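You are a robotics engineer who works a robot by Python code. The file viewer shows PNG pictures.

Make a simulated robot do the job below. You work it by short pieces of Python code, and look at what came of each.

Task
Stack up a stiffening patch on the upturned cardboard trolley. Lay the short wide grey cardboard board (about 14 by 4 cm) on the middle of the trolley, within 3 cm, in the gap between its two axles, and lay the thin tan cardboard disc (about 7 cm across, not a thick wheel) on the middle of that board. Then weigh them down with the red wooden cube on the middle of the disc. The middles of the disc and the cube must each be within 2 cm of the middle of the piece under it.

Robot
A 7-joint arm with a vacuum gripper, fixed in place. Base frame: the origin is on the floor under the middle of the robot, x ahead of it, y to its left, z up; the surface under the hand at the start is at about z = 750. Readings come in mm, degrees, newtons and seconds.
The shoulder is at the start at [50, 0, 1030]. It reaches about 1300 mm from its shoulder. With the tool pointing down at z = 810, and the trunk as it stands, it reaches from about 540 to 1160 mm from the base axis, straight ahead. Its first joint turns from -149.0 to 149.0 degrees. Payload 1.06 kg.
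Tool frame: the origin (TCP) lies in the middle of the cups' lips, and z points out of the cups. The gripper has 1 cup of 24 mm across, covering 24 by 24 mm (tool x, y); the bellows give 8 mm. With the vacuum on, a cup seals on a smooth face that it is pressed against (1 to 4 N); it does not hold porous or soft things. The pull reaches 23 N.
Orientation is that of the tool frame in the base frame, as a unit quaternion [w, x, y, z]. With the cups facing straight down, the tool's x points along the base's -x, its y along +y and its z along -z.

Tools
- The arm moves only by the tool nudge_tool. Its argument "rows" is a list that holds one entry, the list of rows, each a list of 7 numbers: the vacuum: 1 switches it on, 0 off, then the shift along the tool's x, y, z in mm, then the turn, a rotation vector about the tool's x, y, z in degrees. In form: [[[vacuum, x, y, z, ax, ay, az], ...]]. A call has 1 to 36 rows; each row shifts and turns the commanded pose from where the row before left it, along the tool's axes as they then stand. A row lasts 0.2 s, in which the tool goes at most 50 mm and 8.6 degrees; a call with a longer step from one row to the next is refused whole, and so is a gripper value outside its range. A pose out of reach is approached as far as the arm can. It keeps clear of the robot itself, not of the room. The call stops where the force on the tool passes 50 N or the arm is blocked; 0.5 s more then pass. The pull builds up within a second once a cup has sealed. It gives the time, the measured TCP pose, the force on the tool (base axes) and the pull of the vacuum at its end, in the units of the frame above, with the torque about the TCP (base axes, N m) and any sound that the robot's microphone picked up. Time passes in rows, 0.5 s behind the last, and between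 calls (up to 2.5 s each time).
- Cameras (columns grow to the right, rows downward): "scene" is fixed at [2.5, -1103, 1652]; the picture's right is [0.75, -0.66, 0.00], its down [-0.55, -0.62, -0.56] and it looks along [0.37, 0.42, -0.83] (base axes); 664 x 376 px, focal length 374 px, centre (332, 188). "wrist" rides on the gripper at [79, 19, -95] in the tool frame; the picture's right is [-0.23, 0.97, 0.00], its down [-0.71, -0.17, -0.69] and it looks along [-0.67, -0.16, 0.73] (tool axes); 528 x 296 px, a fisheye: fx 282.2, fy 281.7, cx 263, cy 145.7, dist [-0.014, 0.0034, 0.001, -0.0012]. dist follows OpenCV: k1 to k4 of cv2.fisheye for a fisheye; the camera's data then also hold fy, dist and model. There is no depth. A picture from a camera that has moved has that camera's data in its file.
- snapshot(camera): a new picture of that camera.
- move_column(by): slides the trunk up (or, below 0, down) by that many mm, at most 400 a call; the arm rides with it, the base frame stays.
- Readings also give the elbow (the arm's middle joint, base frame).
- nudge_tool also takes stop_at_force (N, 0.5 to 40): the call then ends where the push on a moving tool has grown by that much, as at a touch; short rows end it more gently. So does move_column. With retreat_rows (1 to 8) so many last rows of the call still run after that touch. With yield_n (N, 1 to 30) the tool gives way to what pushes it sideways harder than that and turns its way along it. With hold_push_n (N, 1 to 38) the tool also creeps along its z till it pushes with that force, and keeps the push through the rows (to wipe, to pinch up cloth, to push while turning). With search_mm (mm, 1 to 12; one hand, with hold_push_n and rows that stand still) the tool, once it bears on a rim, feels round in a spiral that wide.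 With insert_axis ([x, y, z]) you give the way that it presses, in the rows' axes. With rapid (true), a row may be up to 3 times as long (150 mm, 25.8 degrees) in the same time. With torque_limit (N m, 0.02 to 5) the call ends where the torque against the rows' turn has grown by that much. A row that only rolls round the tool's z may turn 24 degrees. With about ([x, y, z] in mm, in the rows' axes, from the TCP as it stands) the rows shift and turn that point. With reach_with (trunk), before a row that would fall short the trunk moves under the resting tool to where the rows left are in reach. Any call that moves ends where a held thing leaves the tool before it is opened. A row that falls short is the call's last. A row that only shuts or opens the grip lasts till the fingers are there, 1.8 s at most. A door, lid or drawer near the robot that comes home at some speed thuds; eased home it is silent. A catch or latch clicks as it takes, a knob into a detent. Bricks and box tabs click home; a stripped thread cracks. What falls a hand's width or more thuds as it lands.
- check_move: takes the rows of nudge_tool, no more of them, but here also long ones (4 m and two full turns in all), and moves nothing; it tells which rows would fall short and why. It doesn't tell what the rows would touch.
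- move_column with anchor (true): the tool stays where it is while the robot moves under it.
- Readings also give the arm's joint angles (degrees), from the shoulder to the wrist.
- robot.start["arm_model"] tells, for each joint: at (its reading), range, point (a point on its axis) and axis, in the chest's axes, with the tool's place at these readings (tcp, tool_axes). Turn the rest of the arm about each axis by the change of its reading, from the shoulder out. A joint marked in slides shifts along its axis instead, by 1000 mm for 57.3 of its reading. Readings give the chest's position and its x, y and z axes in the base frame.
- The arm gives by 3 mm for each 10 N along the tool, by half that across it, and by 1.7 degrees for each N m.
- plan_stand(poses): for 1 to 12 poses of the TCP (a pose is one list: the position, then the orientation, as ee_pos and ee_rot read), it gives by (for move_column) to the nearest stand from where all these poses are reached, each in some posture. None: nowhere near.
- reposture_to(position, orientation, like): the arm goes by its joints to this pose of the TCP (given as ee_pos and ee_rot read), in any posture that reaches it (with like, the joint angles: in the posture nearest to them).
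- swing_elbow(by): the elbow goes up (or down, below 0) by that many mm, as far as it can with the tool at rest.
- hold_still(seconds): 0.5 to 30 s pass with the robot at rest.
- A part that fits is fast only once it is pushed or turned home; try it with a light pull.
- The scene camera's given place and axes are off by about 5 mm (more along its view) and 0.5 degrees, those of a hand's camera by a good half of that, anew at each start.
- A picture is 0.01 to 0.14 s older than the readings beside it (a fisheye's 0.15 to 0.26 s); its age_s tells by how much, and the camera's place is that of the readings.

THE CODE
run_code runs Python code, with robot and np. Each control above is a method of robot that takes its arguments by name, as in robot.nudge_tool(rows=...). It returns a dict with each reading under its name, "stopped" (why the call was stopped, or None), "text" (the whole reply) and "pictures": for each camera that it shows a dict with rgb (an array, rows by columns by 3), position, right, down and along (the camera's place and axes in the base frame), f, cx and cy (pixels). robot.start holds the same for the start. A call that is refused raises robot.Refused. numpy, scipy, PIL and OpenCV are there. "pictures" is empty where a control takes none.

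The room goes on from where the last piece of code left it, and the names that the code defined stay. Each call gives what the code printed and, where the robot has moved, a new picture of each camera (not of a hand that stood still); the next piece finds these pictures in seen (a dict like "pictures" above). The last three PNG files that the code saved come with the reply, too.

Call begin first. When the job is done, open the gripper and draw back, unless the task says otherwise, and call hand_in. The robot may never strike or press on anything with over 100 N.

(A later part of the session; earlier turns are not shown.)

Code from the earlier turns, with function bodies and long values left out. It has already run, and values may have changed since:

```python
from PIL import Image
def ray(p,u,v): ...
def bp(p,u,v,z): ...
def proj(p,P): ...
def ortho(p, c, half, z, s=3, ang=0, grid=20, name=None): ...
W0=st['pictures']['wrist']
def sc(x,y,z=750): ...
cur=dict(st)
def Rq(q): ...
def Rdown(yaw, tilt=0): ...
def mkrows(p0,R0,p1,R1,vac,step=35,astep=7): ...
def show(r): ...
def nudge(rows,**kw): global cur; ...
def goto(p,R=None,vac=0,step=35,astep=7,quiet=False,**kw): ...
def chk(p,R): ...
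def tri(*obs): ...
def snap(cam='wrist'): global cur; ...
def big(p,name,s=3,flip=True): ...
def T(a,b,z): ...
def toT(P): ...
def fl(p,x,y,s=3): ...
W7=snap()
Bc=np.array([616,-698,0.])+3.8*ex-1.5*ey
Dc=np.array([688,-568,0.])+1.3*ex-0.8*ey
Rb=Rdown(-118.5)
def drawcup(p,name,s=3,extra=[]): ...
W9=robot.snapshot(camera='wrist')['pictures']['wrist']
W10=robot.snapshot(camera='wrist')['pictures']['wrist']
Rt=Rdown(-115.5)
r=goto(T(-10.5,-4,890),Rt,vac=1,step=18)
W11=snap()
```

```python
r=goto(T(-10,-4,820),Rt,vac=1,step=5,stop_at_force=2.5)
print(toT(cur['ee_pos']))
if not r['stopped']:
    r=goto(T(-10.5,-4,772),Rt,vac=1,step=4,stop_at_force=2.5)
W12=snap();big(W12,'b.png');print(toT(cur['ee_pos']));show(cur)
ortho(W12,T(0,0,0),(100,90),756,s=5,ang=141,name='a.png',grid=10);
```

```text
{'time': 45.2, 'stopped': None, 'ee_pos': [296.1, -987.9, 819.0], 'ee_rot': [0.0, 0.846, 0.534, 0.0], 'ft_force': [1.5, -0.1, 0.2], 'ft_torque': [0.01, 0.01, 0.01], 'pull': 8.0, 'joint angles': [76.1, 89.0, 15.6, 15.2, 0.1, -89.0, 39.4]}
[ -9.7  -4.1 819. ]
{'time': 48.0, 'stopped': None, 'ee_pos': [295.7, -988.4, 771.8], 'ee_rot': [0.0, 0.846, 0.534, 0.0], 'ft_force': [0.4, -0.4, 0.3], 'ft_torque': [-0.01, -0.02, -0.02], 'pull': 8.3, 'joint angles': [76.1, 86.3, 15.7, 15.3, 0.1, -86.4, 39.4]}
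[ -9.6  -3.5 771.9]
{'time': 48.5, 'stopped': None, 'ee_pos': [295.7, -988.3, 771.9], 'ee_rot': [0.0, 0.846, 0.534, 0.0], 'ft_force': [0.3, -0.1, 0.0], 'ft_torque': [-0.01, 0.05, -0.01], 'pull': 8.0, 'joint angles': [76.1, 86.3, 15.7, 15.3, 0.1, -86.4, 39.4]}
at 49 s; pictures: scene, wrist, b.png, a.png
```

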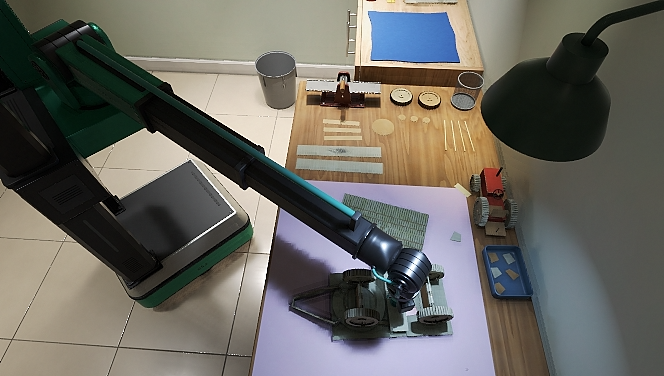

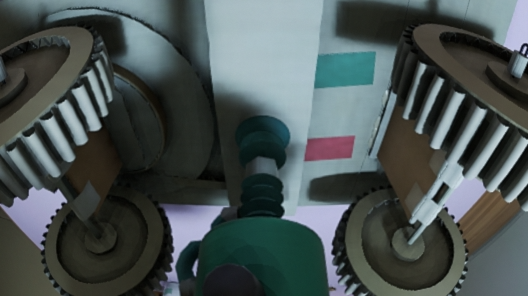

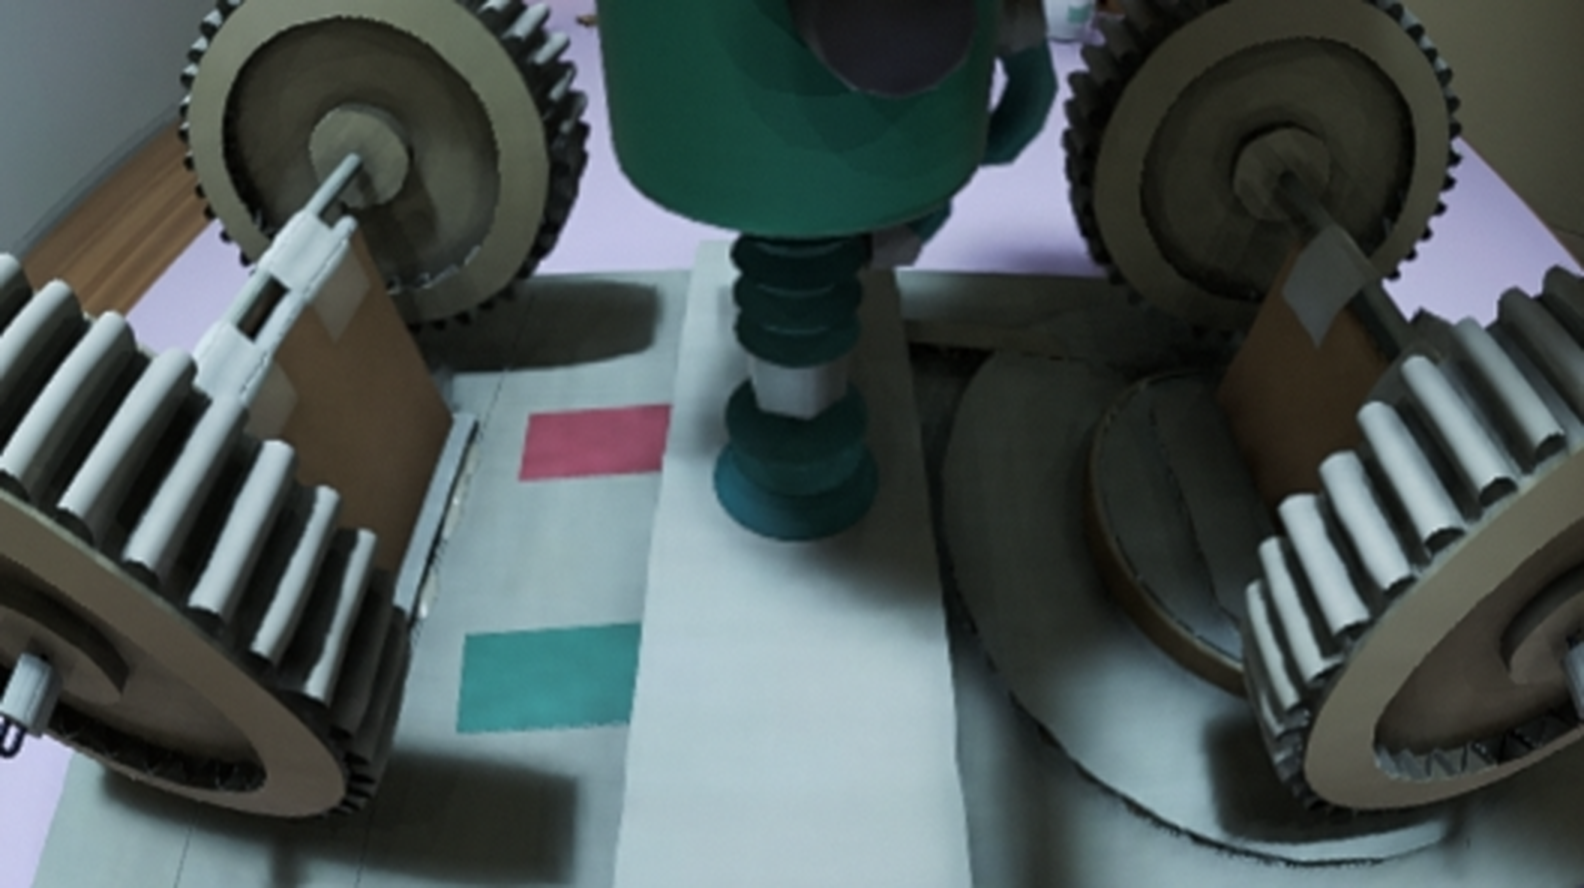

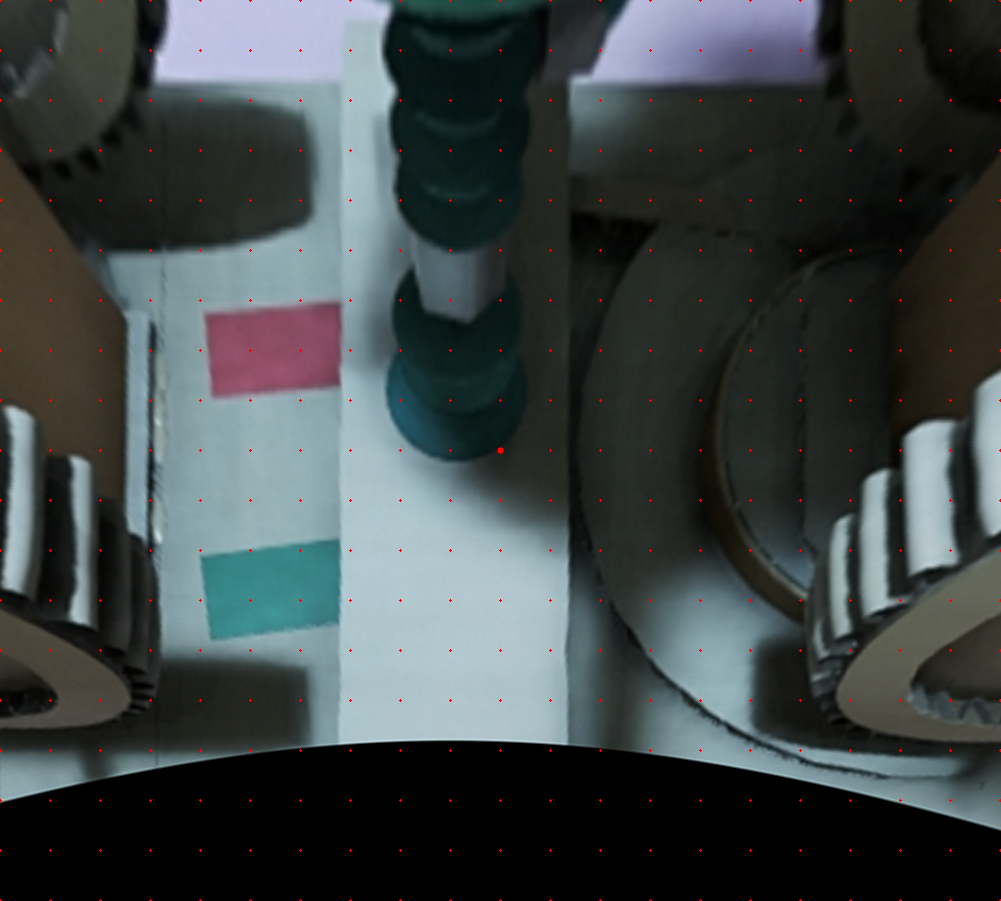

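```python
r=goto(T(-12.5,-4,765),Rt,vac=1,step=2,stop_at_force=2.5)
print(toT(cur['ee_pos']))
r=nudge([[1,0,0,1.0,0,0,0]]*16,stop_at_force=2.0);show(r);print(toT(cur['ee_pos']))
W13=snap();big(W13,'b.png');print(toT(cur['ee_pos']));show(cur)
ortho(W13,T(0,0,0),(100,90),756,s=5,ang=141,name='a.png',grid=10);
```

```text
{'time': 49.6, 'stopped': None, 'ee_pos': [297.6, -989.7, 764.7], 'ee_rot': [0.0, 0.846, 0.534, 0.0], 'ft_force': [-0.6, 0.1, -0.6], 'ft_torque': [0.02, 0.01, 0.01], 'pull': 7.9, 'joint angles': [75.9, 86.0, 15.7, 15.4, 0.1, -86.0, 39.6]}
[-12.   -3.6 764.7]
{'time': 51.4, 'stopped': "stopped in row 6: the force on the tool changed by as much as was asked; the commanded pose now lies on the row's line, as far along as the tool got", 'ee_pos': [297.8, -989.8, 760.8], 'ee_rot': [0.0, 0.846, 0.534, 0.0], 'ft_force': [0.1, 0.0, 0.9], 'ft_torque': [0.03, 0.0, 0.0], 'pull': 8.3, 'joint angles': [75.9, 85.8, 15.8, 15.4, 0.1, -85.8, 39.6]}
[-12.2  -3.7 760.8]
[-12.1  -3.6 760.8]
{'time': 51.9, 'stopped': None, 'ee_pos': [297.7, -989.8, 760.8], 'ee_rot': [0.0, 0.846, 0.534, 0.0], 'ft_force': [-0.4, -0.6, 1.0], 'ft_torque': [0.0, 0.01, -0.02], 'pull': 8.6, 'joint angles': [75.9, 85.8, 15.8, 15.4, 0.1, -85.8, 39.6]}
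at 52 s; pictures: scene, wrist, b.png, a.png
```

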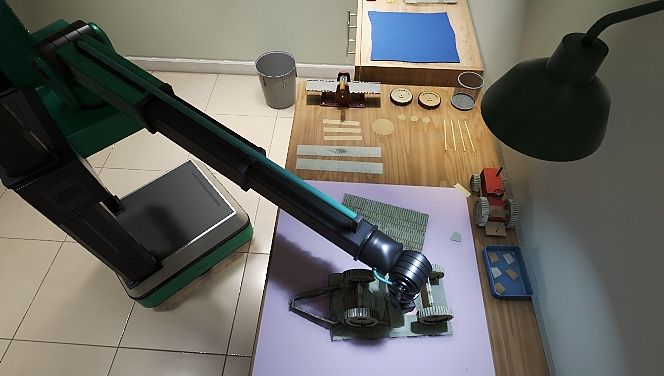

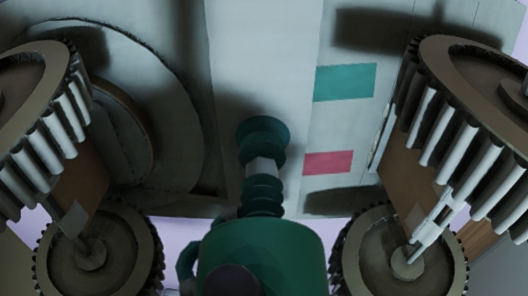

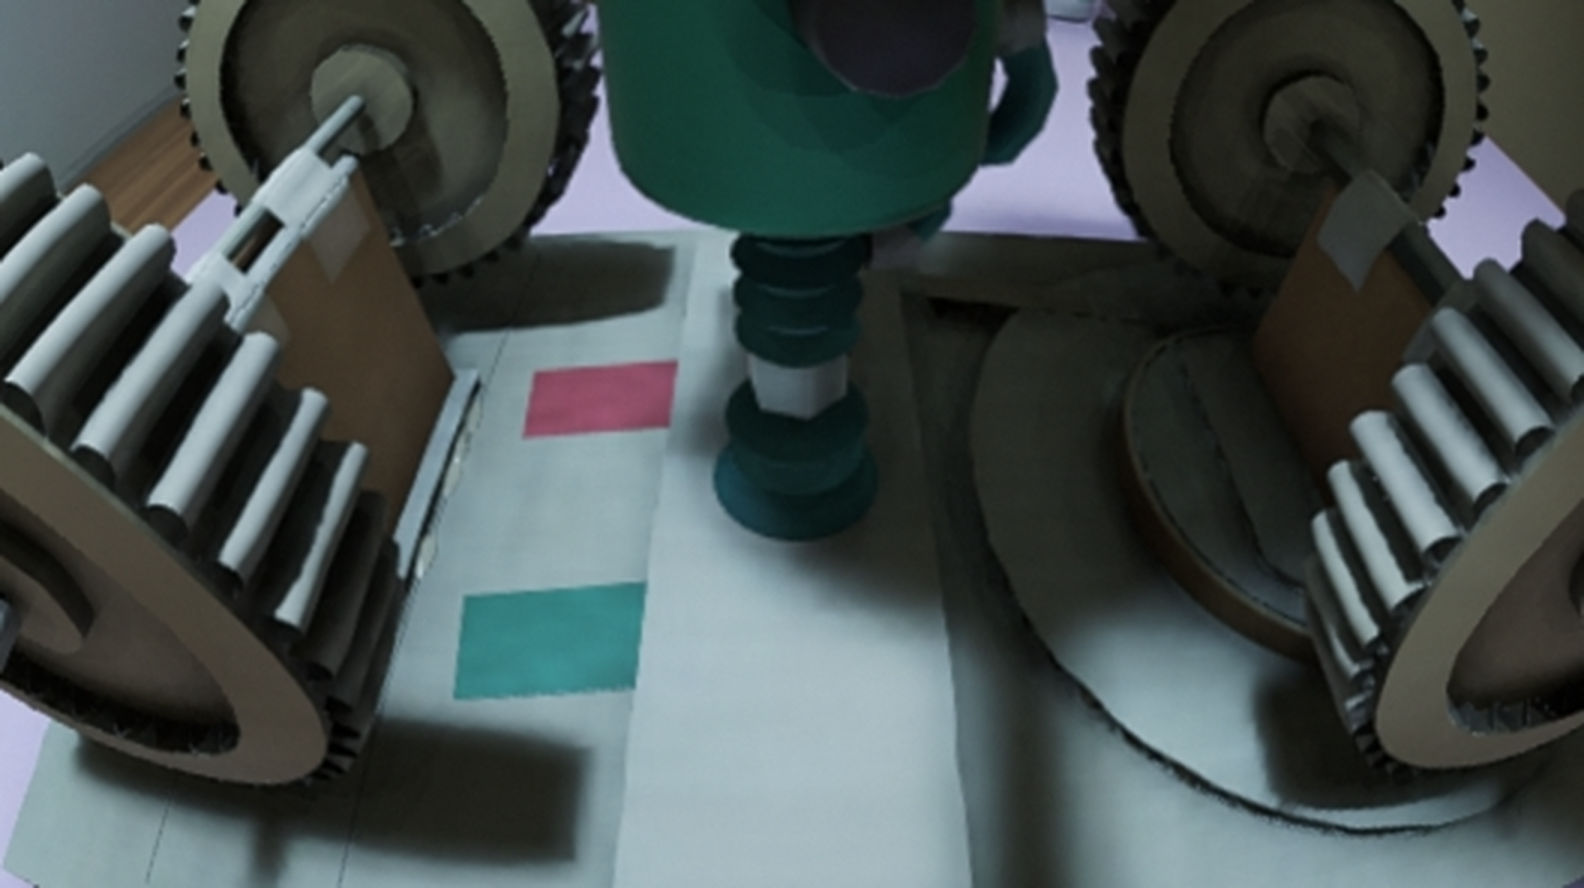

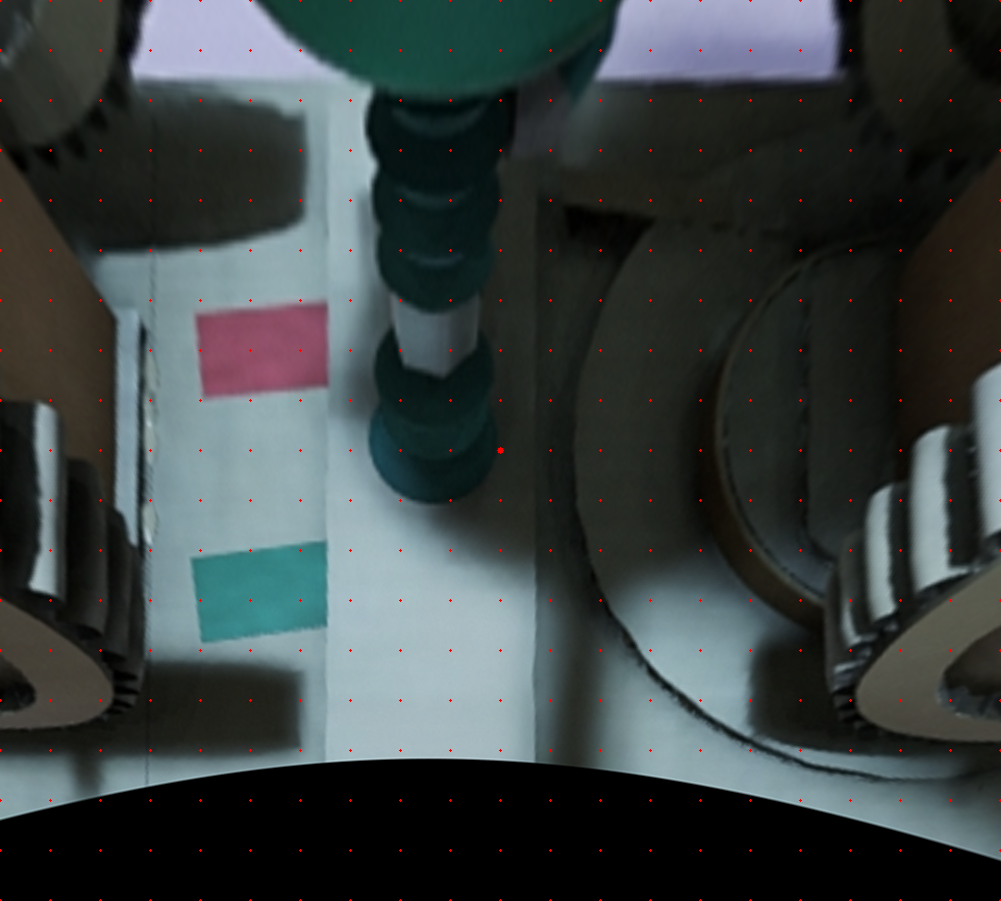

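```python
for i in range(2):
    r=nudge([[1,0,0,1.0,0,0,0]]+[[1,0,0,0,0,0,0]]*6);show(r);print(toT(cur['ee_pos']))
W14=snap();show(cur);print(W14['position'],W13['position'],W12['position'])
a=(255*(W14['rgb']/255.)**0.6).astype(np.uint8)
big(dict(rgb=a),'b.png')
```

```text
{'time': 53.3, 'stopped': None, 'ee_pos': [297.7, -989.7, 760.5], 'ee_rot': [0.0, 0.846, 0.534, 0.0], 'ft_force': [0.6, 0.4, 2.1], 'ft_torque': [0.01, 0.03, 0.0], 'pull': 8.7, 'joint angles': [75.9, 85.7, 15.8, 15.4, 0.1, -85.8, 39.6]}
[-12.1  -3.7 760.5]
{'time': 54.8, 'stopped': None, 'ee_pos': [298.0, -989.2, 758.7], 'ee_rot': [0.0, 0.846, 0.534, 0.0], 'ft_force': [0.2, 0.0, 4.5], 'ft_torque': [0.0, 0.02, 0.0], 'pull': 8.5, 'joint angles': [75.9, 85.7, 15.8, 15.4, 0.1, -85.7, 39.6]}
[-12.   -4.3 758.7]
{'time': 55.3, 'stopped': None, 'ee_pos': [298.0, -989.2, 758.6], 'ee_rot': [0.0, 0.846, 0.534, 0.0], 'ft_force': [-0.1, -0.5, 3.3], 'ft_torque': [0.01, 0.01, 0.01], 'pull': 8.6, 'joint angles': [75.9, 85.7, 15.8, 15.4, 0.1, -85.7, 39.6]}
[ 349.8 -926.7  853.7] [ 350.5 -927.8  855.1] [ 346.  -925.9  864.6]
at 55 s; pictures: scene, wrist, b.png
```

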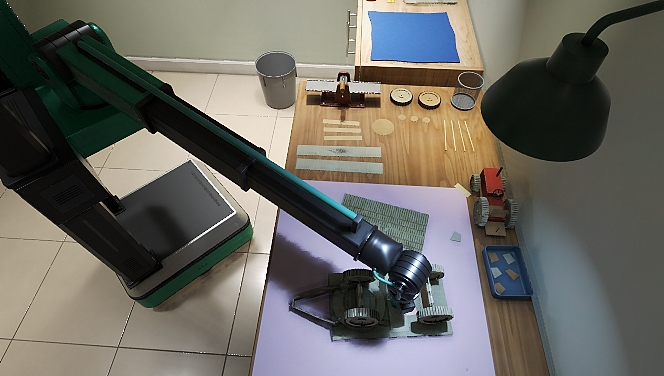

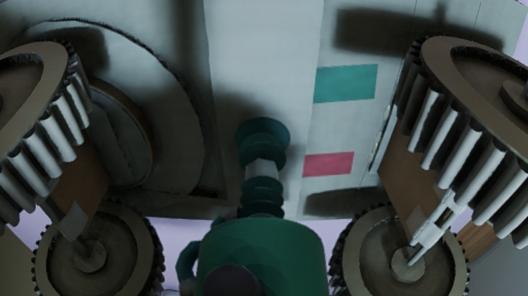

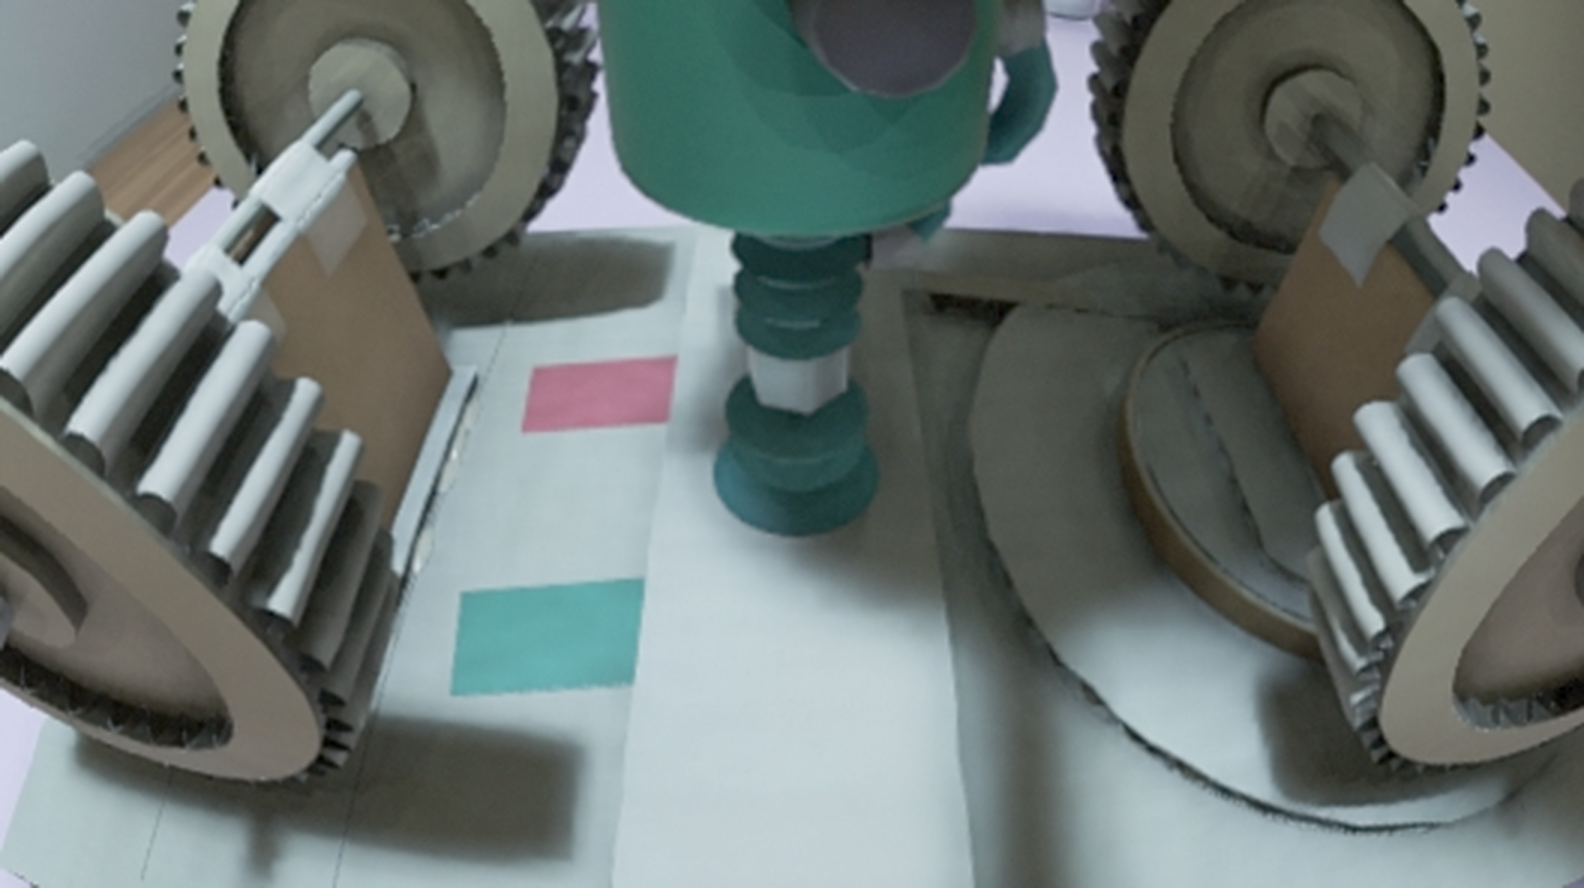

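```python
r=nudge([[0,0,0,0,0,0,0]]*6);show(r)
r=nudge([[0,0,0,-1.5,0,0,0]]*5+[[0,0,0,-5,0,0,0]]*4);show(r)
W15=snap()
def gam(a,g=0.6): return (255*(a/255.)**g).astype(np.uint8)
big(dict(rgb=gam(W15['rgb'])),'b.png')
r=goto(T(-12,-4,880),Rt,step=15)
r=goto(T(-8,-60,900),Rt,step=20)
W16=snap()
Image.fromarray(gam(ortho(W16,T(0,0,0),(150,100),757,s=4,ang=141,grid=10))).save('a.png')
```

```text
{'time': 57.0, 'stopped': None, 'ee_pos': [299.4, -989.8, 759.1], 'ee_rot': [0.0, 0.846, 0.534, 0.0], 'ft_force': [0.2, -0.6, 1.5], 'ft_torque': [0.02, 0.06, -0.02], 'pull': 0.0, 'joint angles': [75.9, 85.7, 15.8, 15.4, 0.1, -85.7, 39.6]}
{'time': 59.1, 'stopped': None, 'ee_pos': [298.0, -990.3, 785.8], 'ee_rot': [0.0, 0.846, 0.534, 0.0], 'ft_force': [-0.6, 0.6, -0.3], 'ft_torque': [-0.01, 0.01, -0.02], 'pull': 0.1, 'joint angles': [75.9, 87.2, 15.7, 15.3, 0.1, -87.2, 39.6]}
{'time': 61.4, 'stopped': None, 'ee_pos': [299.2, -989.0, 880.1], 'ee_rot': [0.0, 0.846, 0.534, 0.0], 'ft_force': [0.3, -1.2, 0.3], 'ft_torque': [0.03, 0.02, -0.02], 'pull': 0.1, 'joint angles': [76.0, 92.4, 15.7, 15.3, 0.1, -92.5, 39.6]}
{'time': 62.4, 'stopped': None, 'ee_pos': [328.5, -943.7, 901.3], 'ee_rot': [0.0, 0.846, 0.534, -0.001], 'ft_force': [0.2, 0.3, 0.0], 'ft_torque': [-0.02, -0.01, -0.03], 'pull': 0.0, 'joint angles': [73.5, 93.7, 14.7, 14.3, 0.0, -93.7, 42.0]}
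at 63 s; pictures: scene, wrist, b.png, a.png
```

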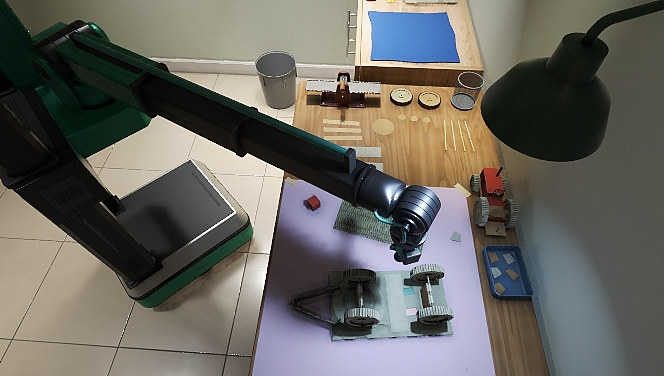

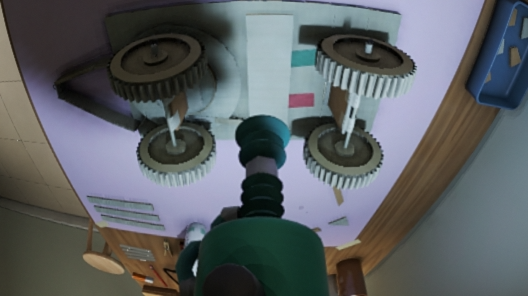

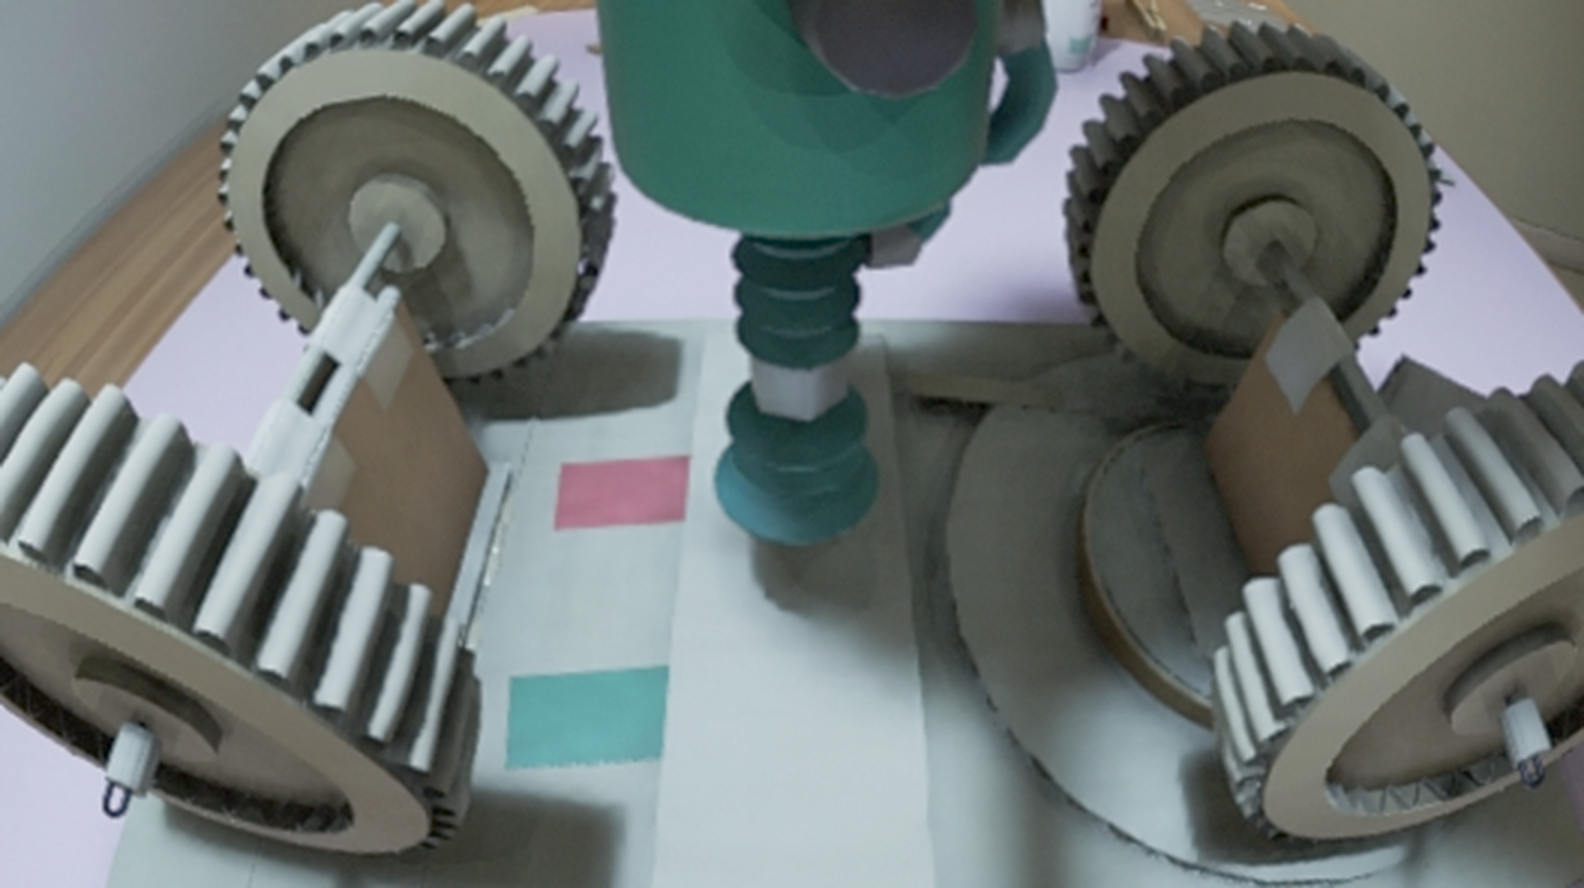

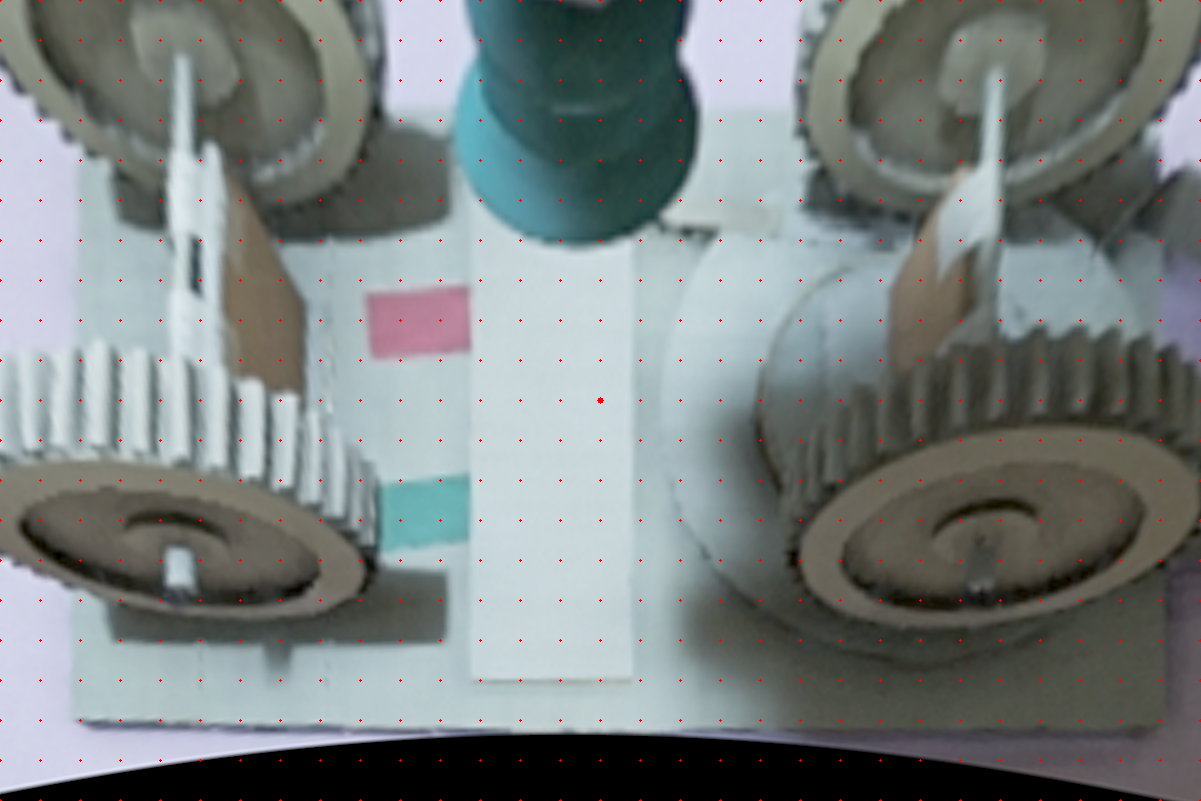

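```python
Rd=Rdown(-108)
r=goto([Dc[0],Dc[1],900],Rd,step=30)
r=goto([Dc[0],Dc[1],800],Rd,step=20)
W17=snap();show(cur)
ortho(W17,Dc,(70,70),751.5,s=6,ang=141,name='a.png',grid=10);
```

```text
{'time': 67.1, 'stopped': None, 'ee_pos': [688.0, -566.3, 900.9], 'ee_rot': [-0.002, 0.809, 0.587, 0.0], 'ft_force': [-0.5, -0.3, -0.5], 'ft_torque': [-0.04, -0.02, 0.01], 'pull': 0.0, 'joint angles': [41.6, 94.2, 10.9, 10.6, 0.1, -94.4, 66.6]}
{'time': 68.7, 'stopped': None, 'ee_pos': [689.2, -565.7, 798.8], 'ee_rot': [0.002, 0.809, 0.587, 0.002], 'ft_force': [0.2, -0.1, -0.7], 'ft_torque': [0.03, 0.01, -0.02], 'pull': 0.1, 'joint angles': [41.6, 87.5, 10.9, 10.6, 0.2, -87.1, 66.5]}
{'time': 69.2, 'stopped': None, 'ee_pos': [688.3, -567.4, 800.1], 'ee_rot': [0.002, 0.809, 0.587, 0.002], 'ft_force': [-0.6, 0.9, -0.6], 'ft_torque': [0.0, 0.01, 0.01], 'pull': 0.1, 'joint angles': [41.6, 87.5, 10.9, 10.6, 0.2, -87.1, 66.5]}
at 69 s; pictures: scene, wrist, a.png
```

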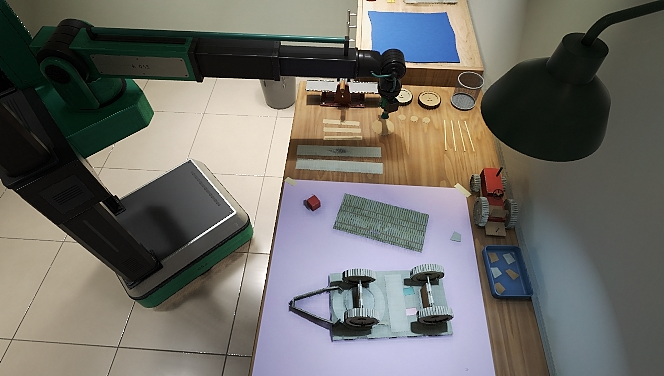

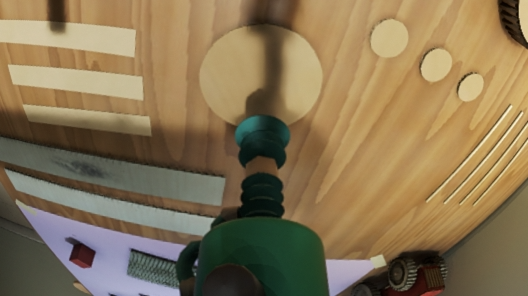

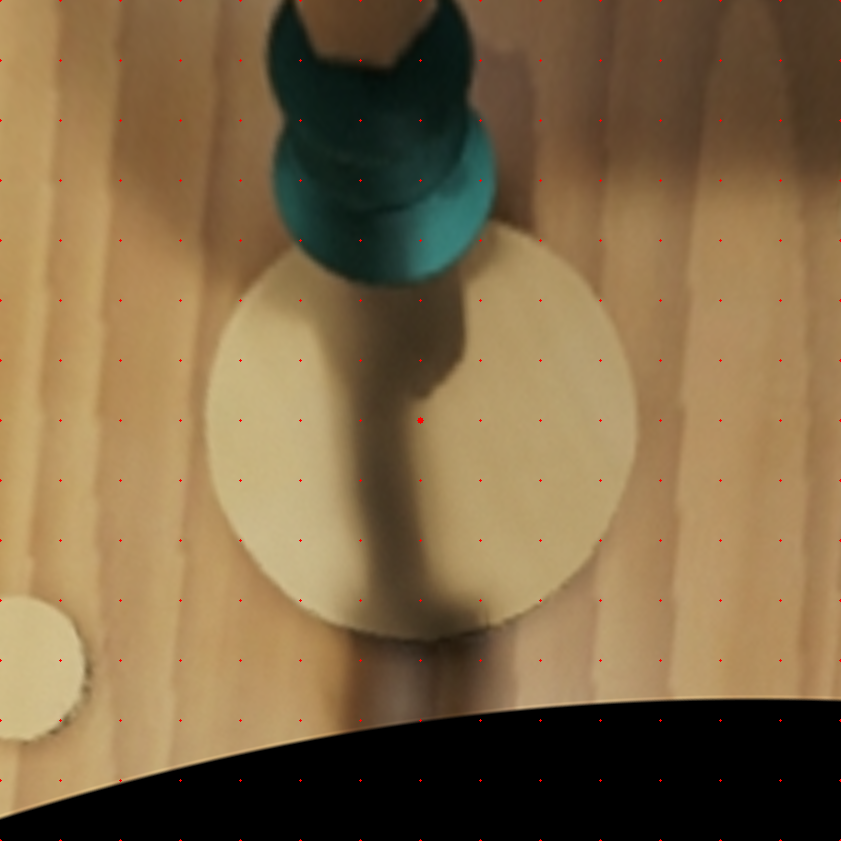

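```python
print(tri(fl(W7,1393,635),(W0,515/3,220/3)),tri(fl(W7,1440,782),(W0,610/3,262/3)))
r=goto([Dc[0],Dc[1],762],Rd,step=4,stop_at_force=3)
r=nudge([[0,0,0,1.0,0,0,0]]*18,stop_at_force=2.0);show(r)
r=nudge([[1,0,0,0,0,0,0]]*6);show(r)
```

```text
(array([ 627.2, -438. ,  857.4]), [array([-0.9, -2.1]), array([-1.5, -0. ])]) (array([ 651.2, -413. ,  856.8]), [array([-0.6, -1.4]), array([-1. , -0.2])])
{'time': 71.7, 'stopped': None, 'ee_pos': [688.6, -565.7, 762.9], 'ee_rot': [0.002, 0.809, 0.587, 0.002], 'ft_force': [-0.6, 0.7, -0.1], 'ft_torque': [-0.01, 0.0, -0.03], 'pull': 0.1, 'joint angles': [41.6, 85.0, 10.9, 10.6, 0.2, -84.6, 66.5]}
{'time': 75.1, 'stopped': "stopped in row 14: the force on the tool changed by as much as was asked; the commanded pose now lies on the row's line, as far along as the tool got", 'ee_pos': [689.1, -567.0, 750.4], 'ee_rot': [0.002, 0.809, 0.587, 0.002], 'ft_force': [0.2, 0.0, 1.9], 'ft_torque': [-0.02, 0.05, 0.0], 'pull': 0.0, 'joint angles': [41.6, 84.2, 10.9, 10.6, 0.2, -83.9, 66.5]}
{'time': 76.8, 'stopped': None, 'ee_pos': [689.0, -567.0, 750.8], 'ee_rot': [0.002, 0.809, 0.587, 0.002], 'ft_force': [-0.1, -1.0, 1.3], 'ft_torque': [-0.01, -0.01, 0.02], 'pull': 8.2, 'joint angles': [41.6, 84.2, 10.9, 10.6, 0.2, -83.9, 66.5]}
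at 77 s; pictures: scene, wrist
```

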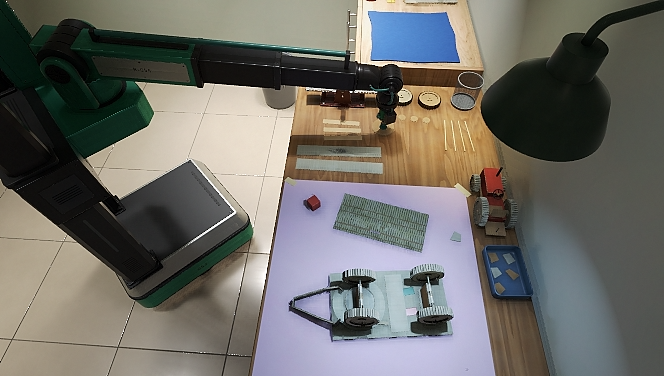

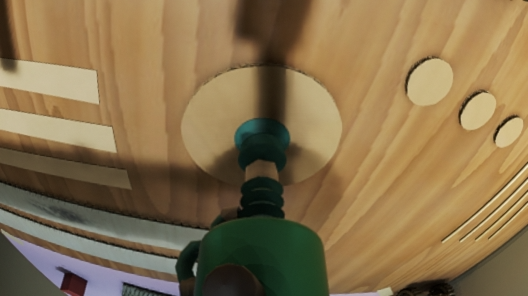

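```python
r=nudge([[1,0,0,-2,0,0,0]]*4+[[1,0,0,-6,0,0,0]]*4+[[1,0,0,-14,0,0,0]]*8);show(r)
if r['pull']>5:
    r=goto(T(-13,-3,890),Rd,vac=1,step=18)
W18=snap();print(toT(cur['ee_pos']))
Image.fromarray(gam(ortho(W18,cur['ee_pos'],(60,60),cur['ee_pos'][2],s=6,ang=141,grid=10))).save('a.png')
```

```text
{'time': 80.5, 'stopped': None, 'ee_pos': [688.7, -565.7, 894.5], 'ee_rot': [0.002, 0.809, 0.587, 0.002], 'ft_force': [0.9, -0.2, 0.3], 'ft_torque': [0.02, 0.0, -0.01], 'pull': 8.0, 'joint angles': [41.6, 93.9, 10.8, 10.6, 0.2, -93.5, 66.6]}
{'time': 87.5, 'stopped': None, 'ee_pos': [299.3, -991.7, 892.0], 'ee_rot': [-0.001, 0.81, 0.587, -0.002], 'ft_force': [-0.5, 0.1, -0.2], 'ft_torque': [-0.04, 0.02, -0.01], 'pull': 7.7, 'joint angles': [75.9, 93.1, 15.7, 15.4, -0.3, -93.1, 32.2]}
[-14.6  -3.4 892.1]
at 88 s; pictures: scene, wrist, a.png
```

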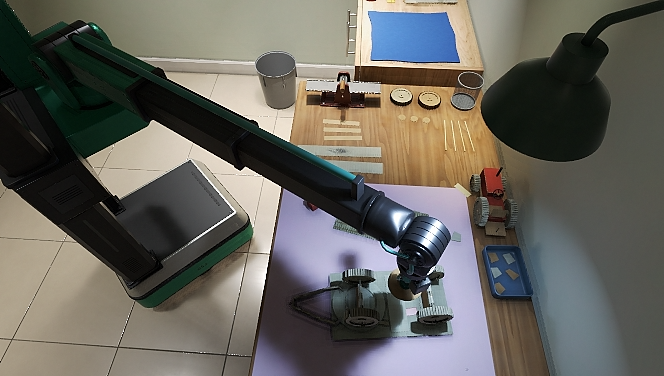

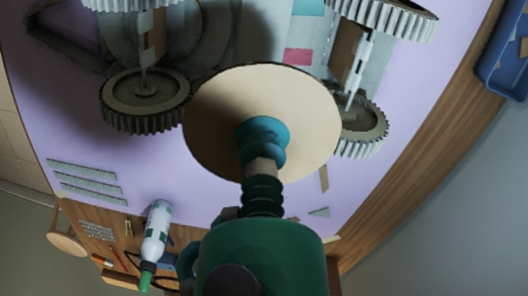

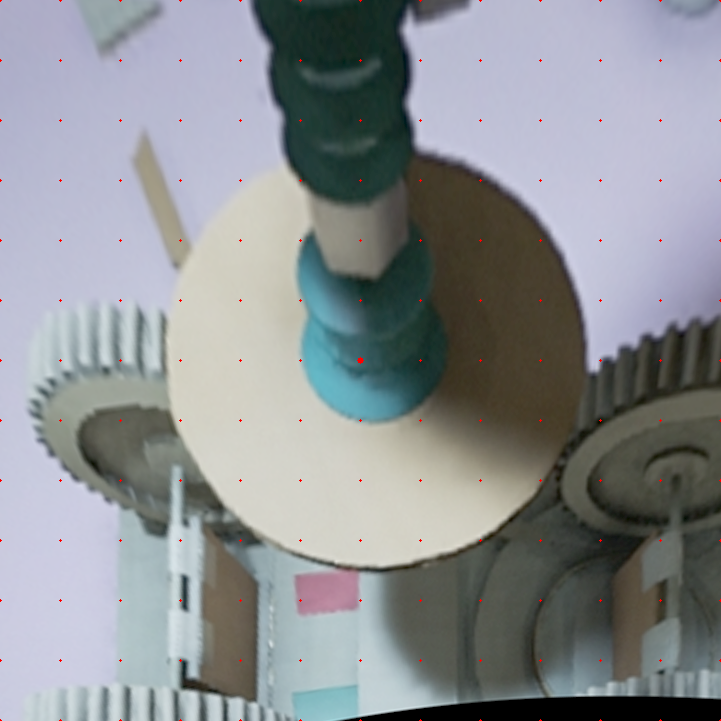

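```python
r=goto(T(-13,-3,820),Rd,vac=1,step=5,stop_at_force=3)
if not r['stopped']:
    r=goto(T(-14,-3,775),Rd,vac=1,step=4,stop_at_force=3)
if not r['stopped']:
    r=goto(T(-20.5,-3,768),Rd,vac=1,step=2,stop_at_force=3)
W19=snap();print(toT(cur['ee_pos']));show(cur)
big(dict(rgb=gam(W19['rgb'])),'b.png')
Image.fromarray(gam(ortho(W19,T(0,0,0),(100,90),759,s=5,ang=141,grid=10))).save('a.png')
```

```text
{'time': 91.3, 'stopped': None, 'ee_pos': [296.3, -991.2, 818.9], 'ee_rot': [-0.001, 0.808, 0.589, 0.0], 'ft_force': [-1.0, 0.4, -0.2], 'ft_torque': [-0.05, 0.0, 0.01], 'pull': 8.0, 'joint angles': [76.0, 89.0, 15.6, 15.4, -0.1, -89.1, 31.8]}
{'time': 93.9, 'stopped': None, 'ee_pos': [298.1, -991.1, 774.4], 'ee_rot': [-0.001, 0.808, 0.589, 0.0], 'ft_force': [0.3, -0.3, -0.4], 'ft_torque': [-0.02, -0.02, 0.05], 'pull': 7.8, 'joint angles': [75.9, 86.6, 15.7, 15.5, -0.1, -86.7, 31.9]}
{'time': 95.3, 'stopped': None, 'ee_pos': [304.4, -995.6, 769.4], 'ee_rot': [0.001, 0.809, 0.588, 0.001], 'ft_force': [-0.4, 0.0, -0.1], 'ft_torque': [-0.02, -0.03, 0.01], 'pull': 8.1, 'joint angles': [75.7, 86.2, 15.9, 15.6, 0.1, -86.1, 32.4]}
[-20.8  -3.3 769.6]
{'time': 95.8, 'stopped': None, 'ee_pos': [304.2, -995.5, 769.6], 'ee_rot': [0.001, 0.809, 0.588, 0.001], 'ft_force': [0.1, -0.2, 0.4], 'ft_torque': [0.0, -0.02, 0.0], 'pull': 7.7, 'joint angles': [75.7, 86.2, 15.9, 15.6, 0.1, -86.1, 32.4]}
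at 96 s; pictures: scene, wrist, b.png, a.png
```

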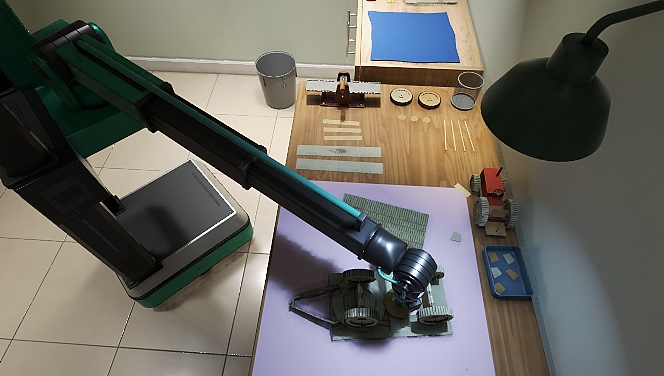

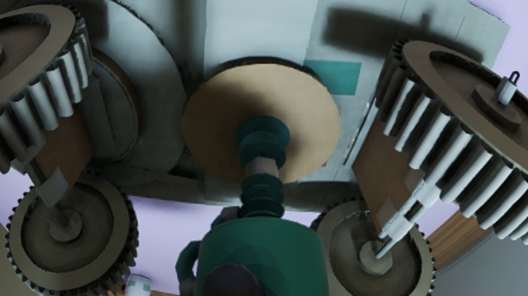

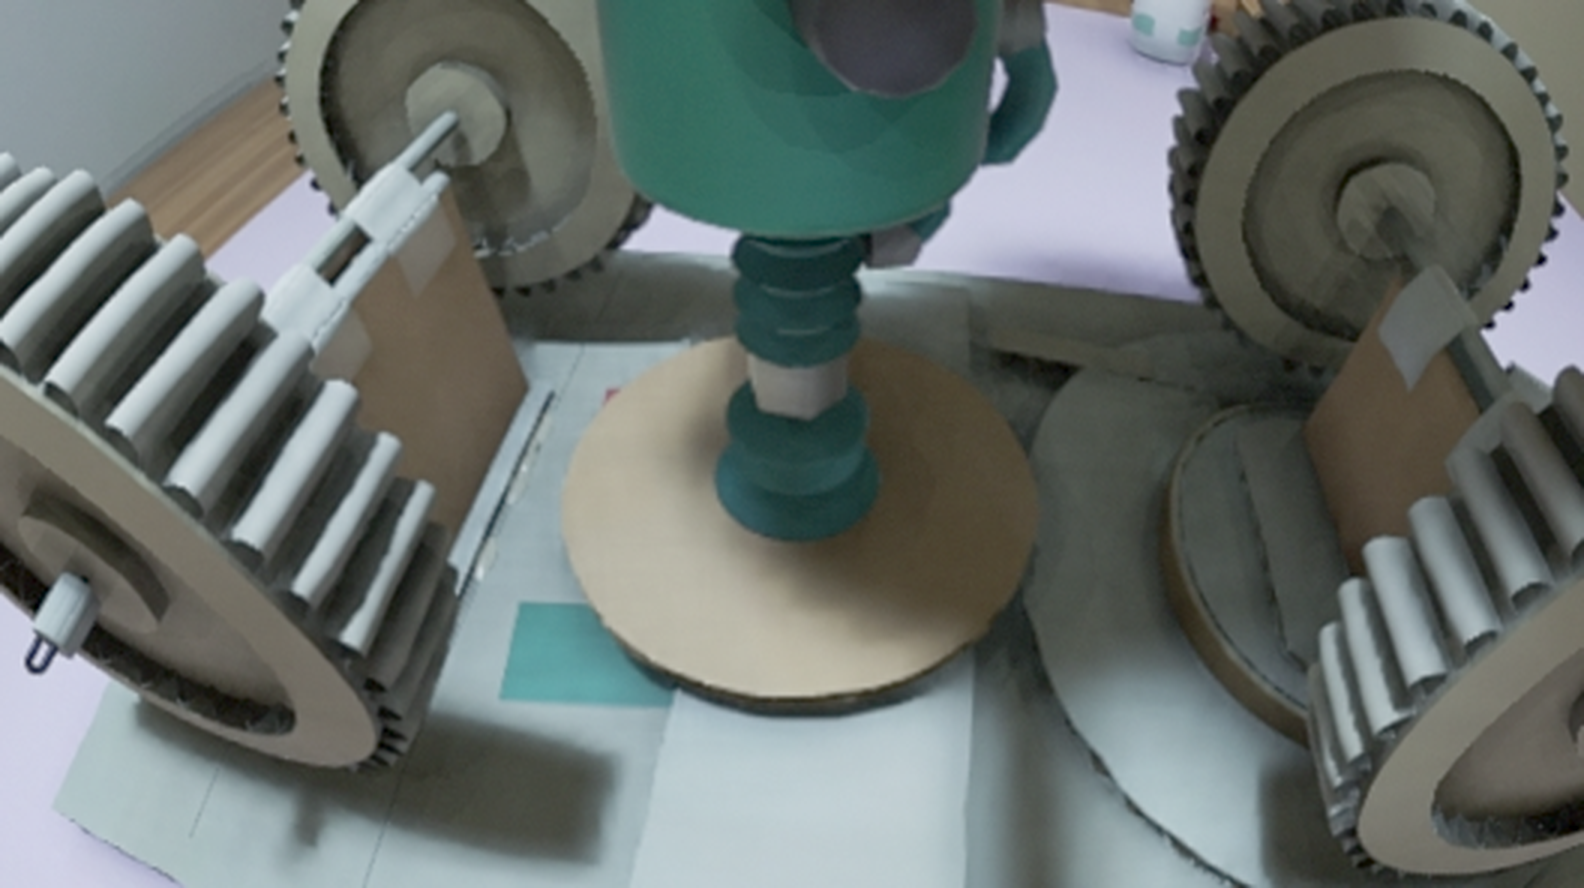

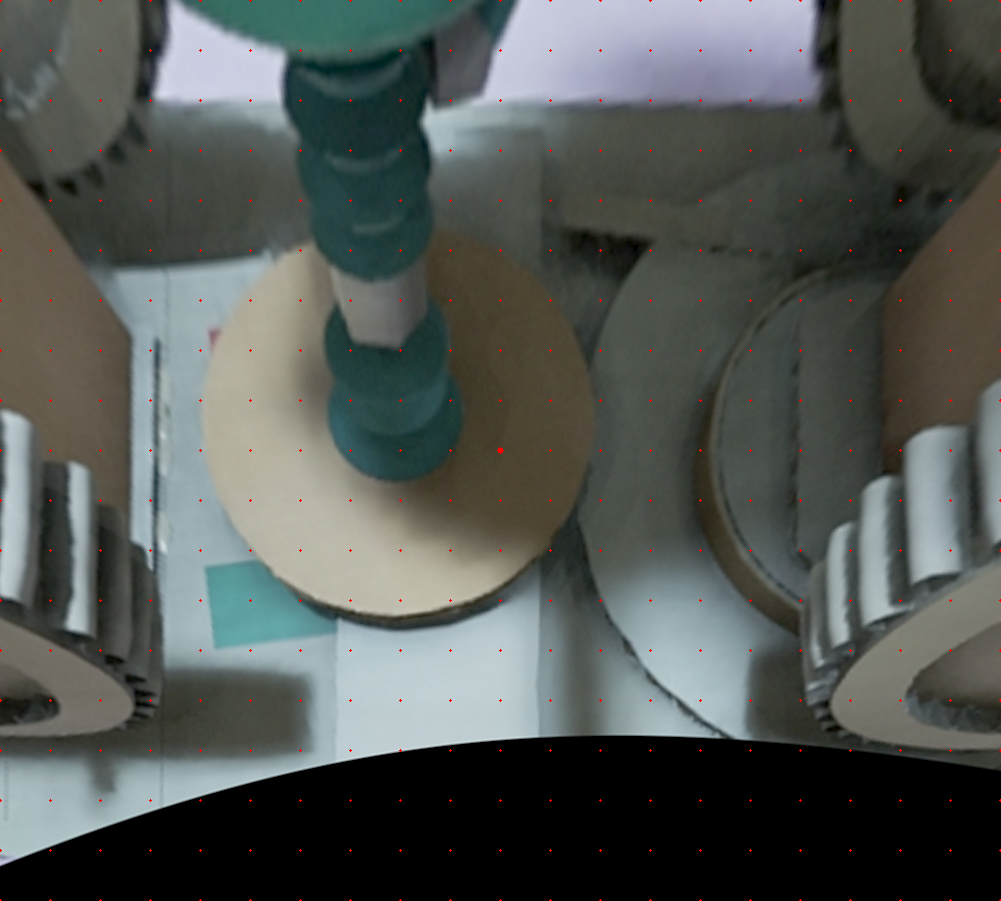

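```python
r=nudge([[1,0,0,1.0,0,0,0]]*14,stop_at_force=2.5);show(r);print(toT(cur['ee_pos']))
W20=snap();print(toT(cur['ee_pos']));show(cur)
big(dict(rgb=gam(W20['rgb'])),'b.png')
```

```text
{'time': 97.9, 'stopped': "stopped in row 8: the force on the tool changed by as much as was asked; the commanded pose now lies on the row's line, as far along as the tool got", 'ee_pos': [305.5, -996.1, 764.2], 'ee_rot': [0.001, 0.809, 0.588, 0.001], 'ft_force': [-0.1, -0.5, 0.7], 'ft_torque': [0.03, 0.01, 0.03], 'pull': 8.4, 'joint angles': [75.7, 86.0, 15.9, 15.6, 0.1, -85.9, 32.4]}
[-22.1  -3.6 764.2]
[-22.1  -3.6 764.2]
{'time': 98.4, 'stopped': None, 'ee_pos': [305.5, -996.1, 764.2], 'ee_rot': [0.001, 0.809, 0.588, 0.001], 'ft_force': [0.5, 0.5, 0.8], 'ft_torque': [0.02, 0.05, -0.02], 'pull': 8.2, 'joint angles': [75.7, 86.0, 15.9, 15.6, 0.1, -85.9, 32.4]}
at 98 s; pictures: scene, wrist, b.png
```

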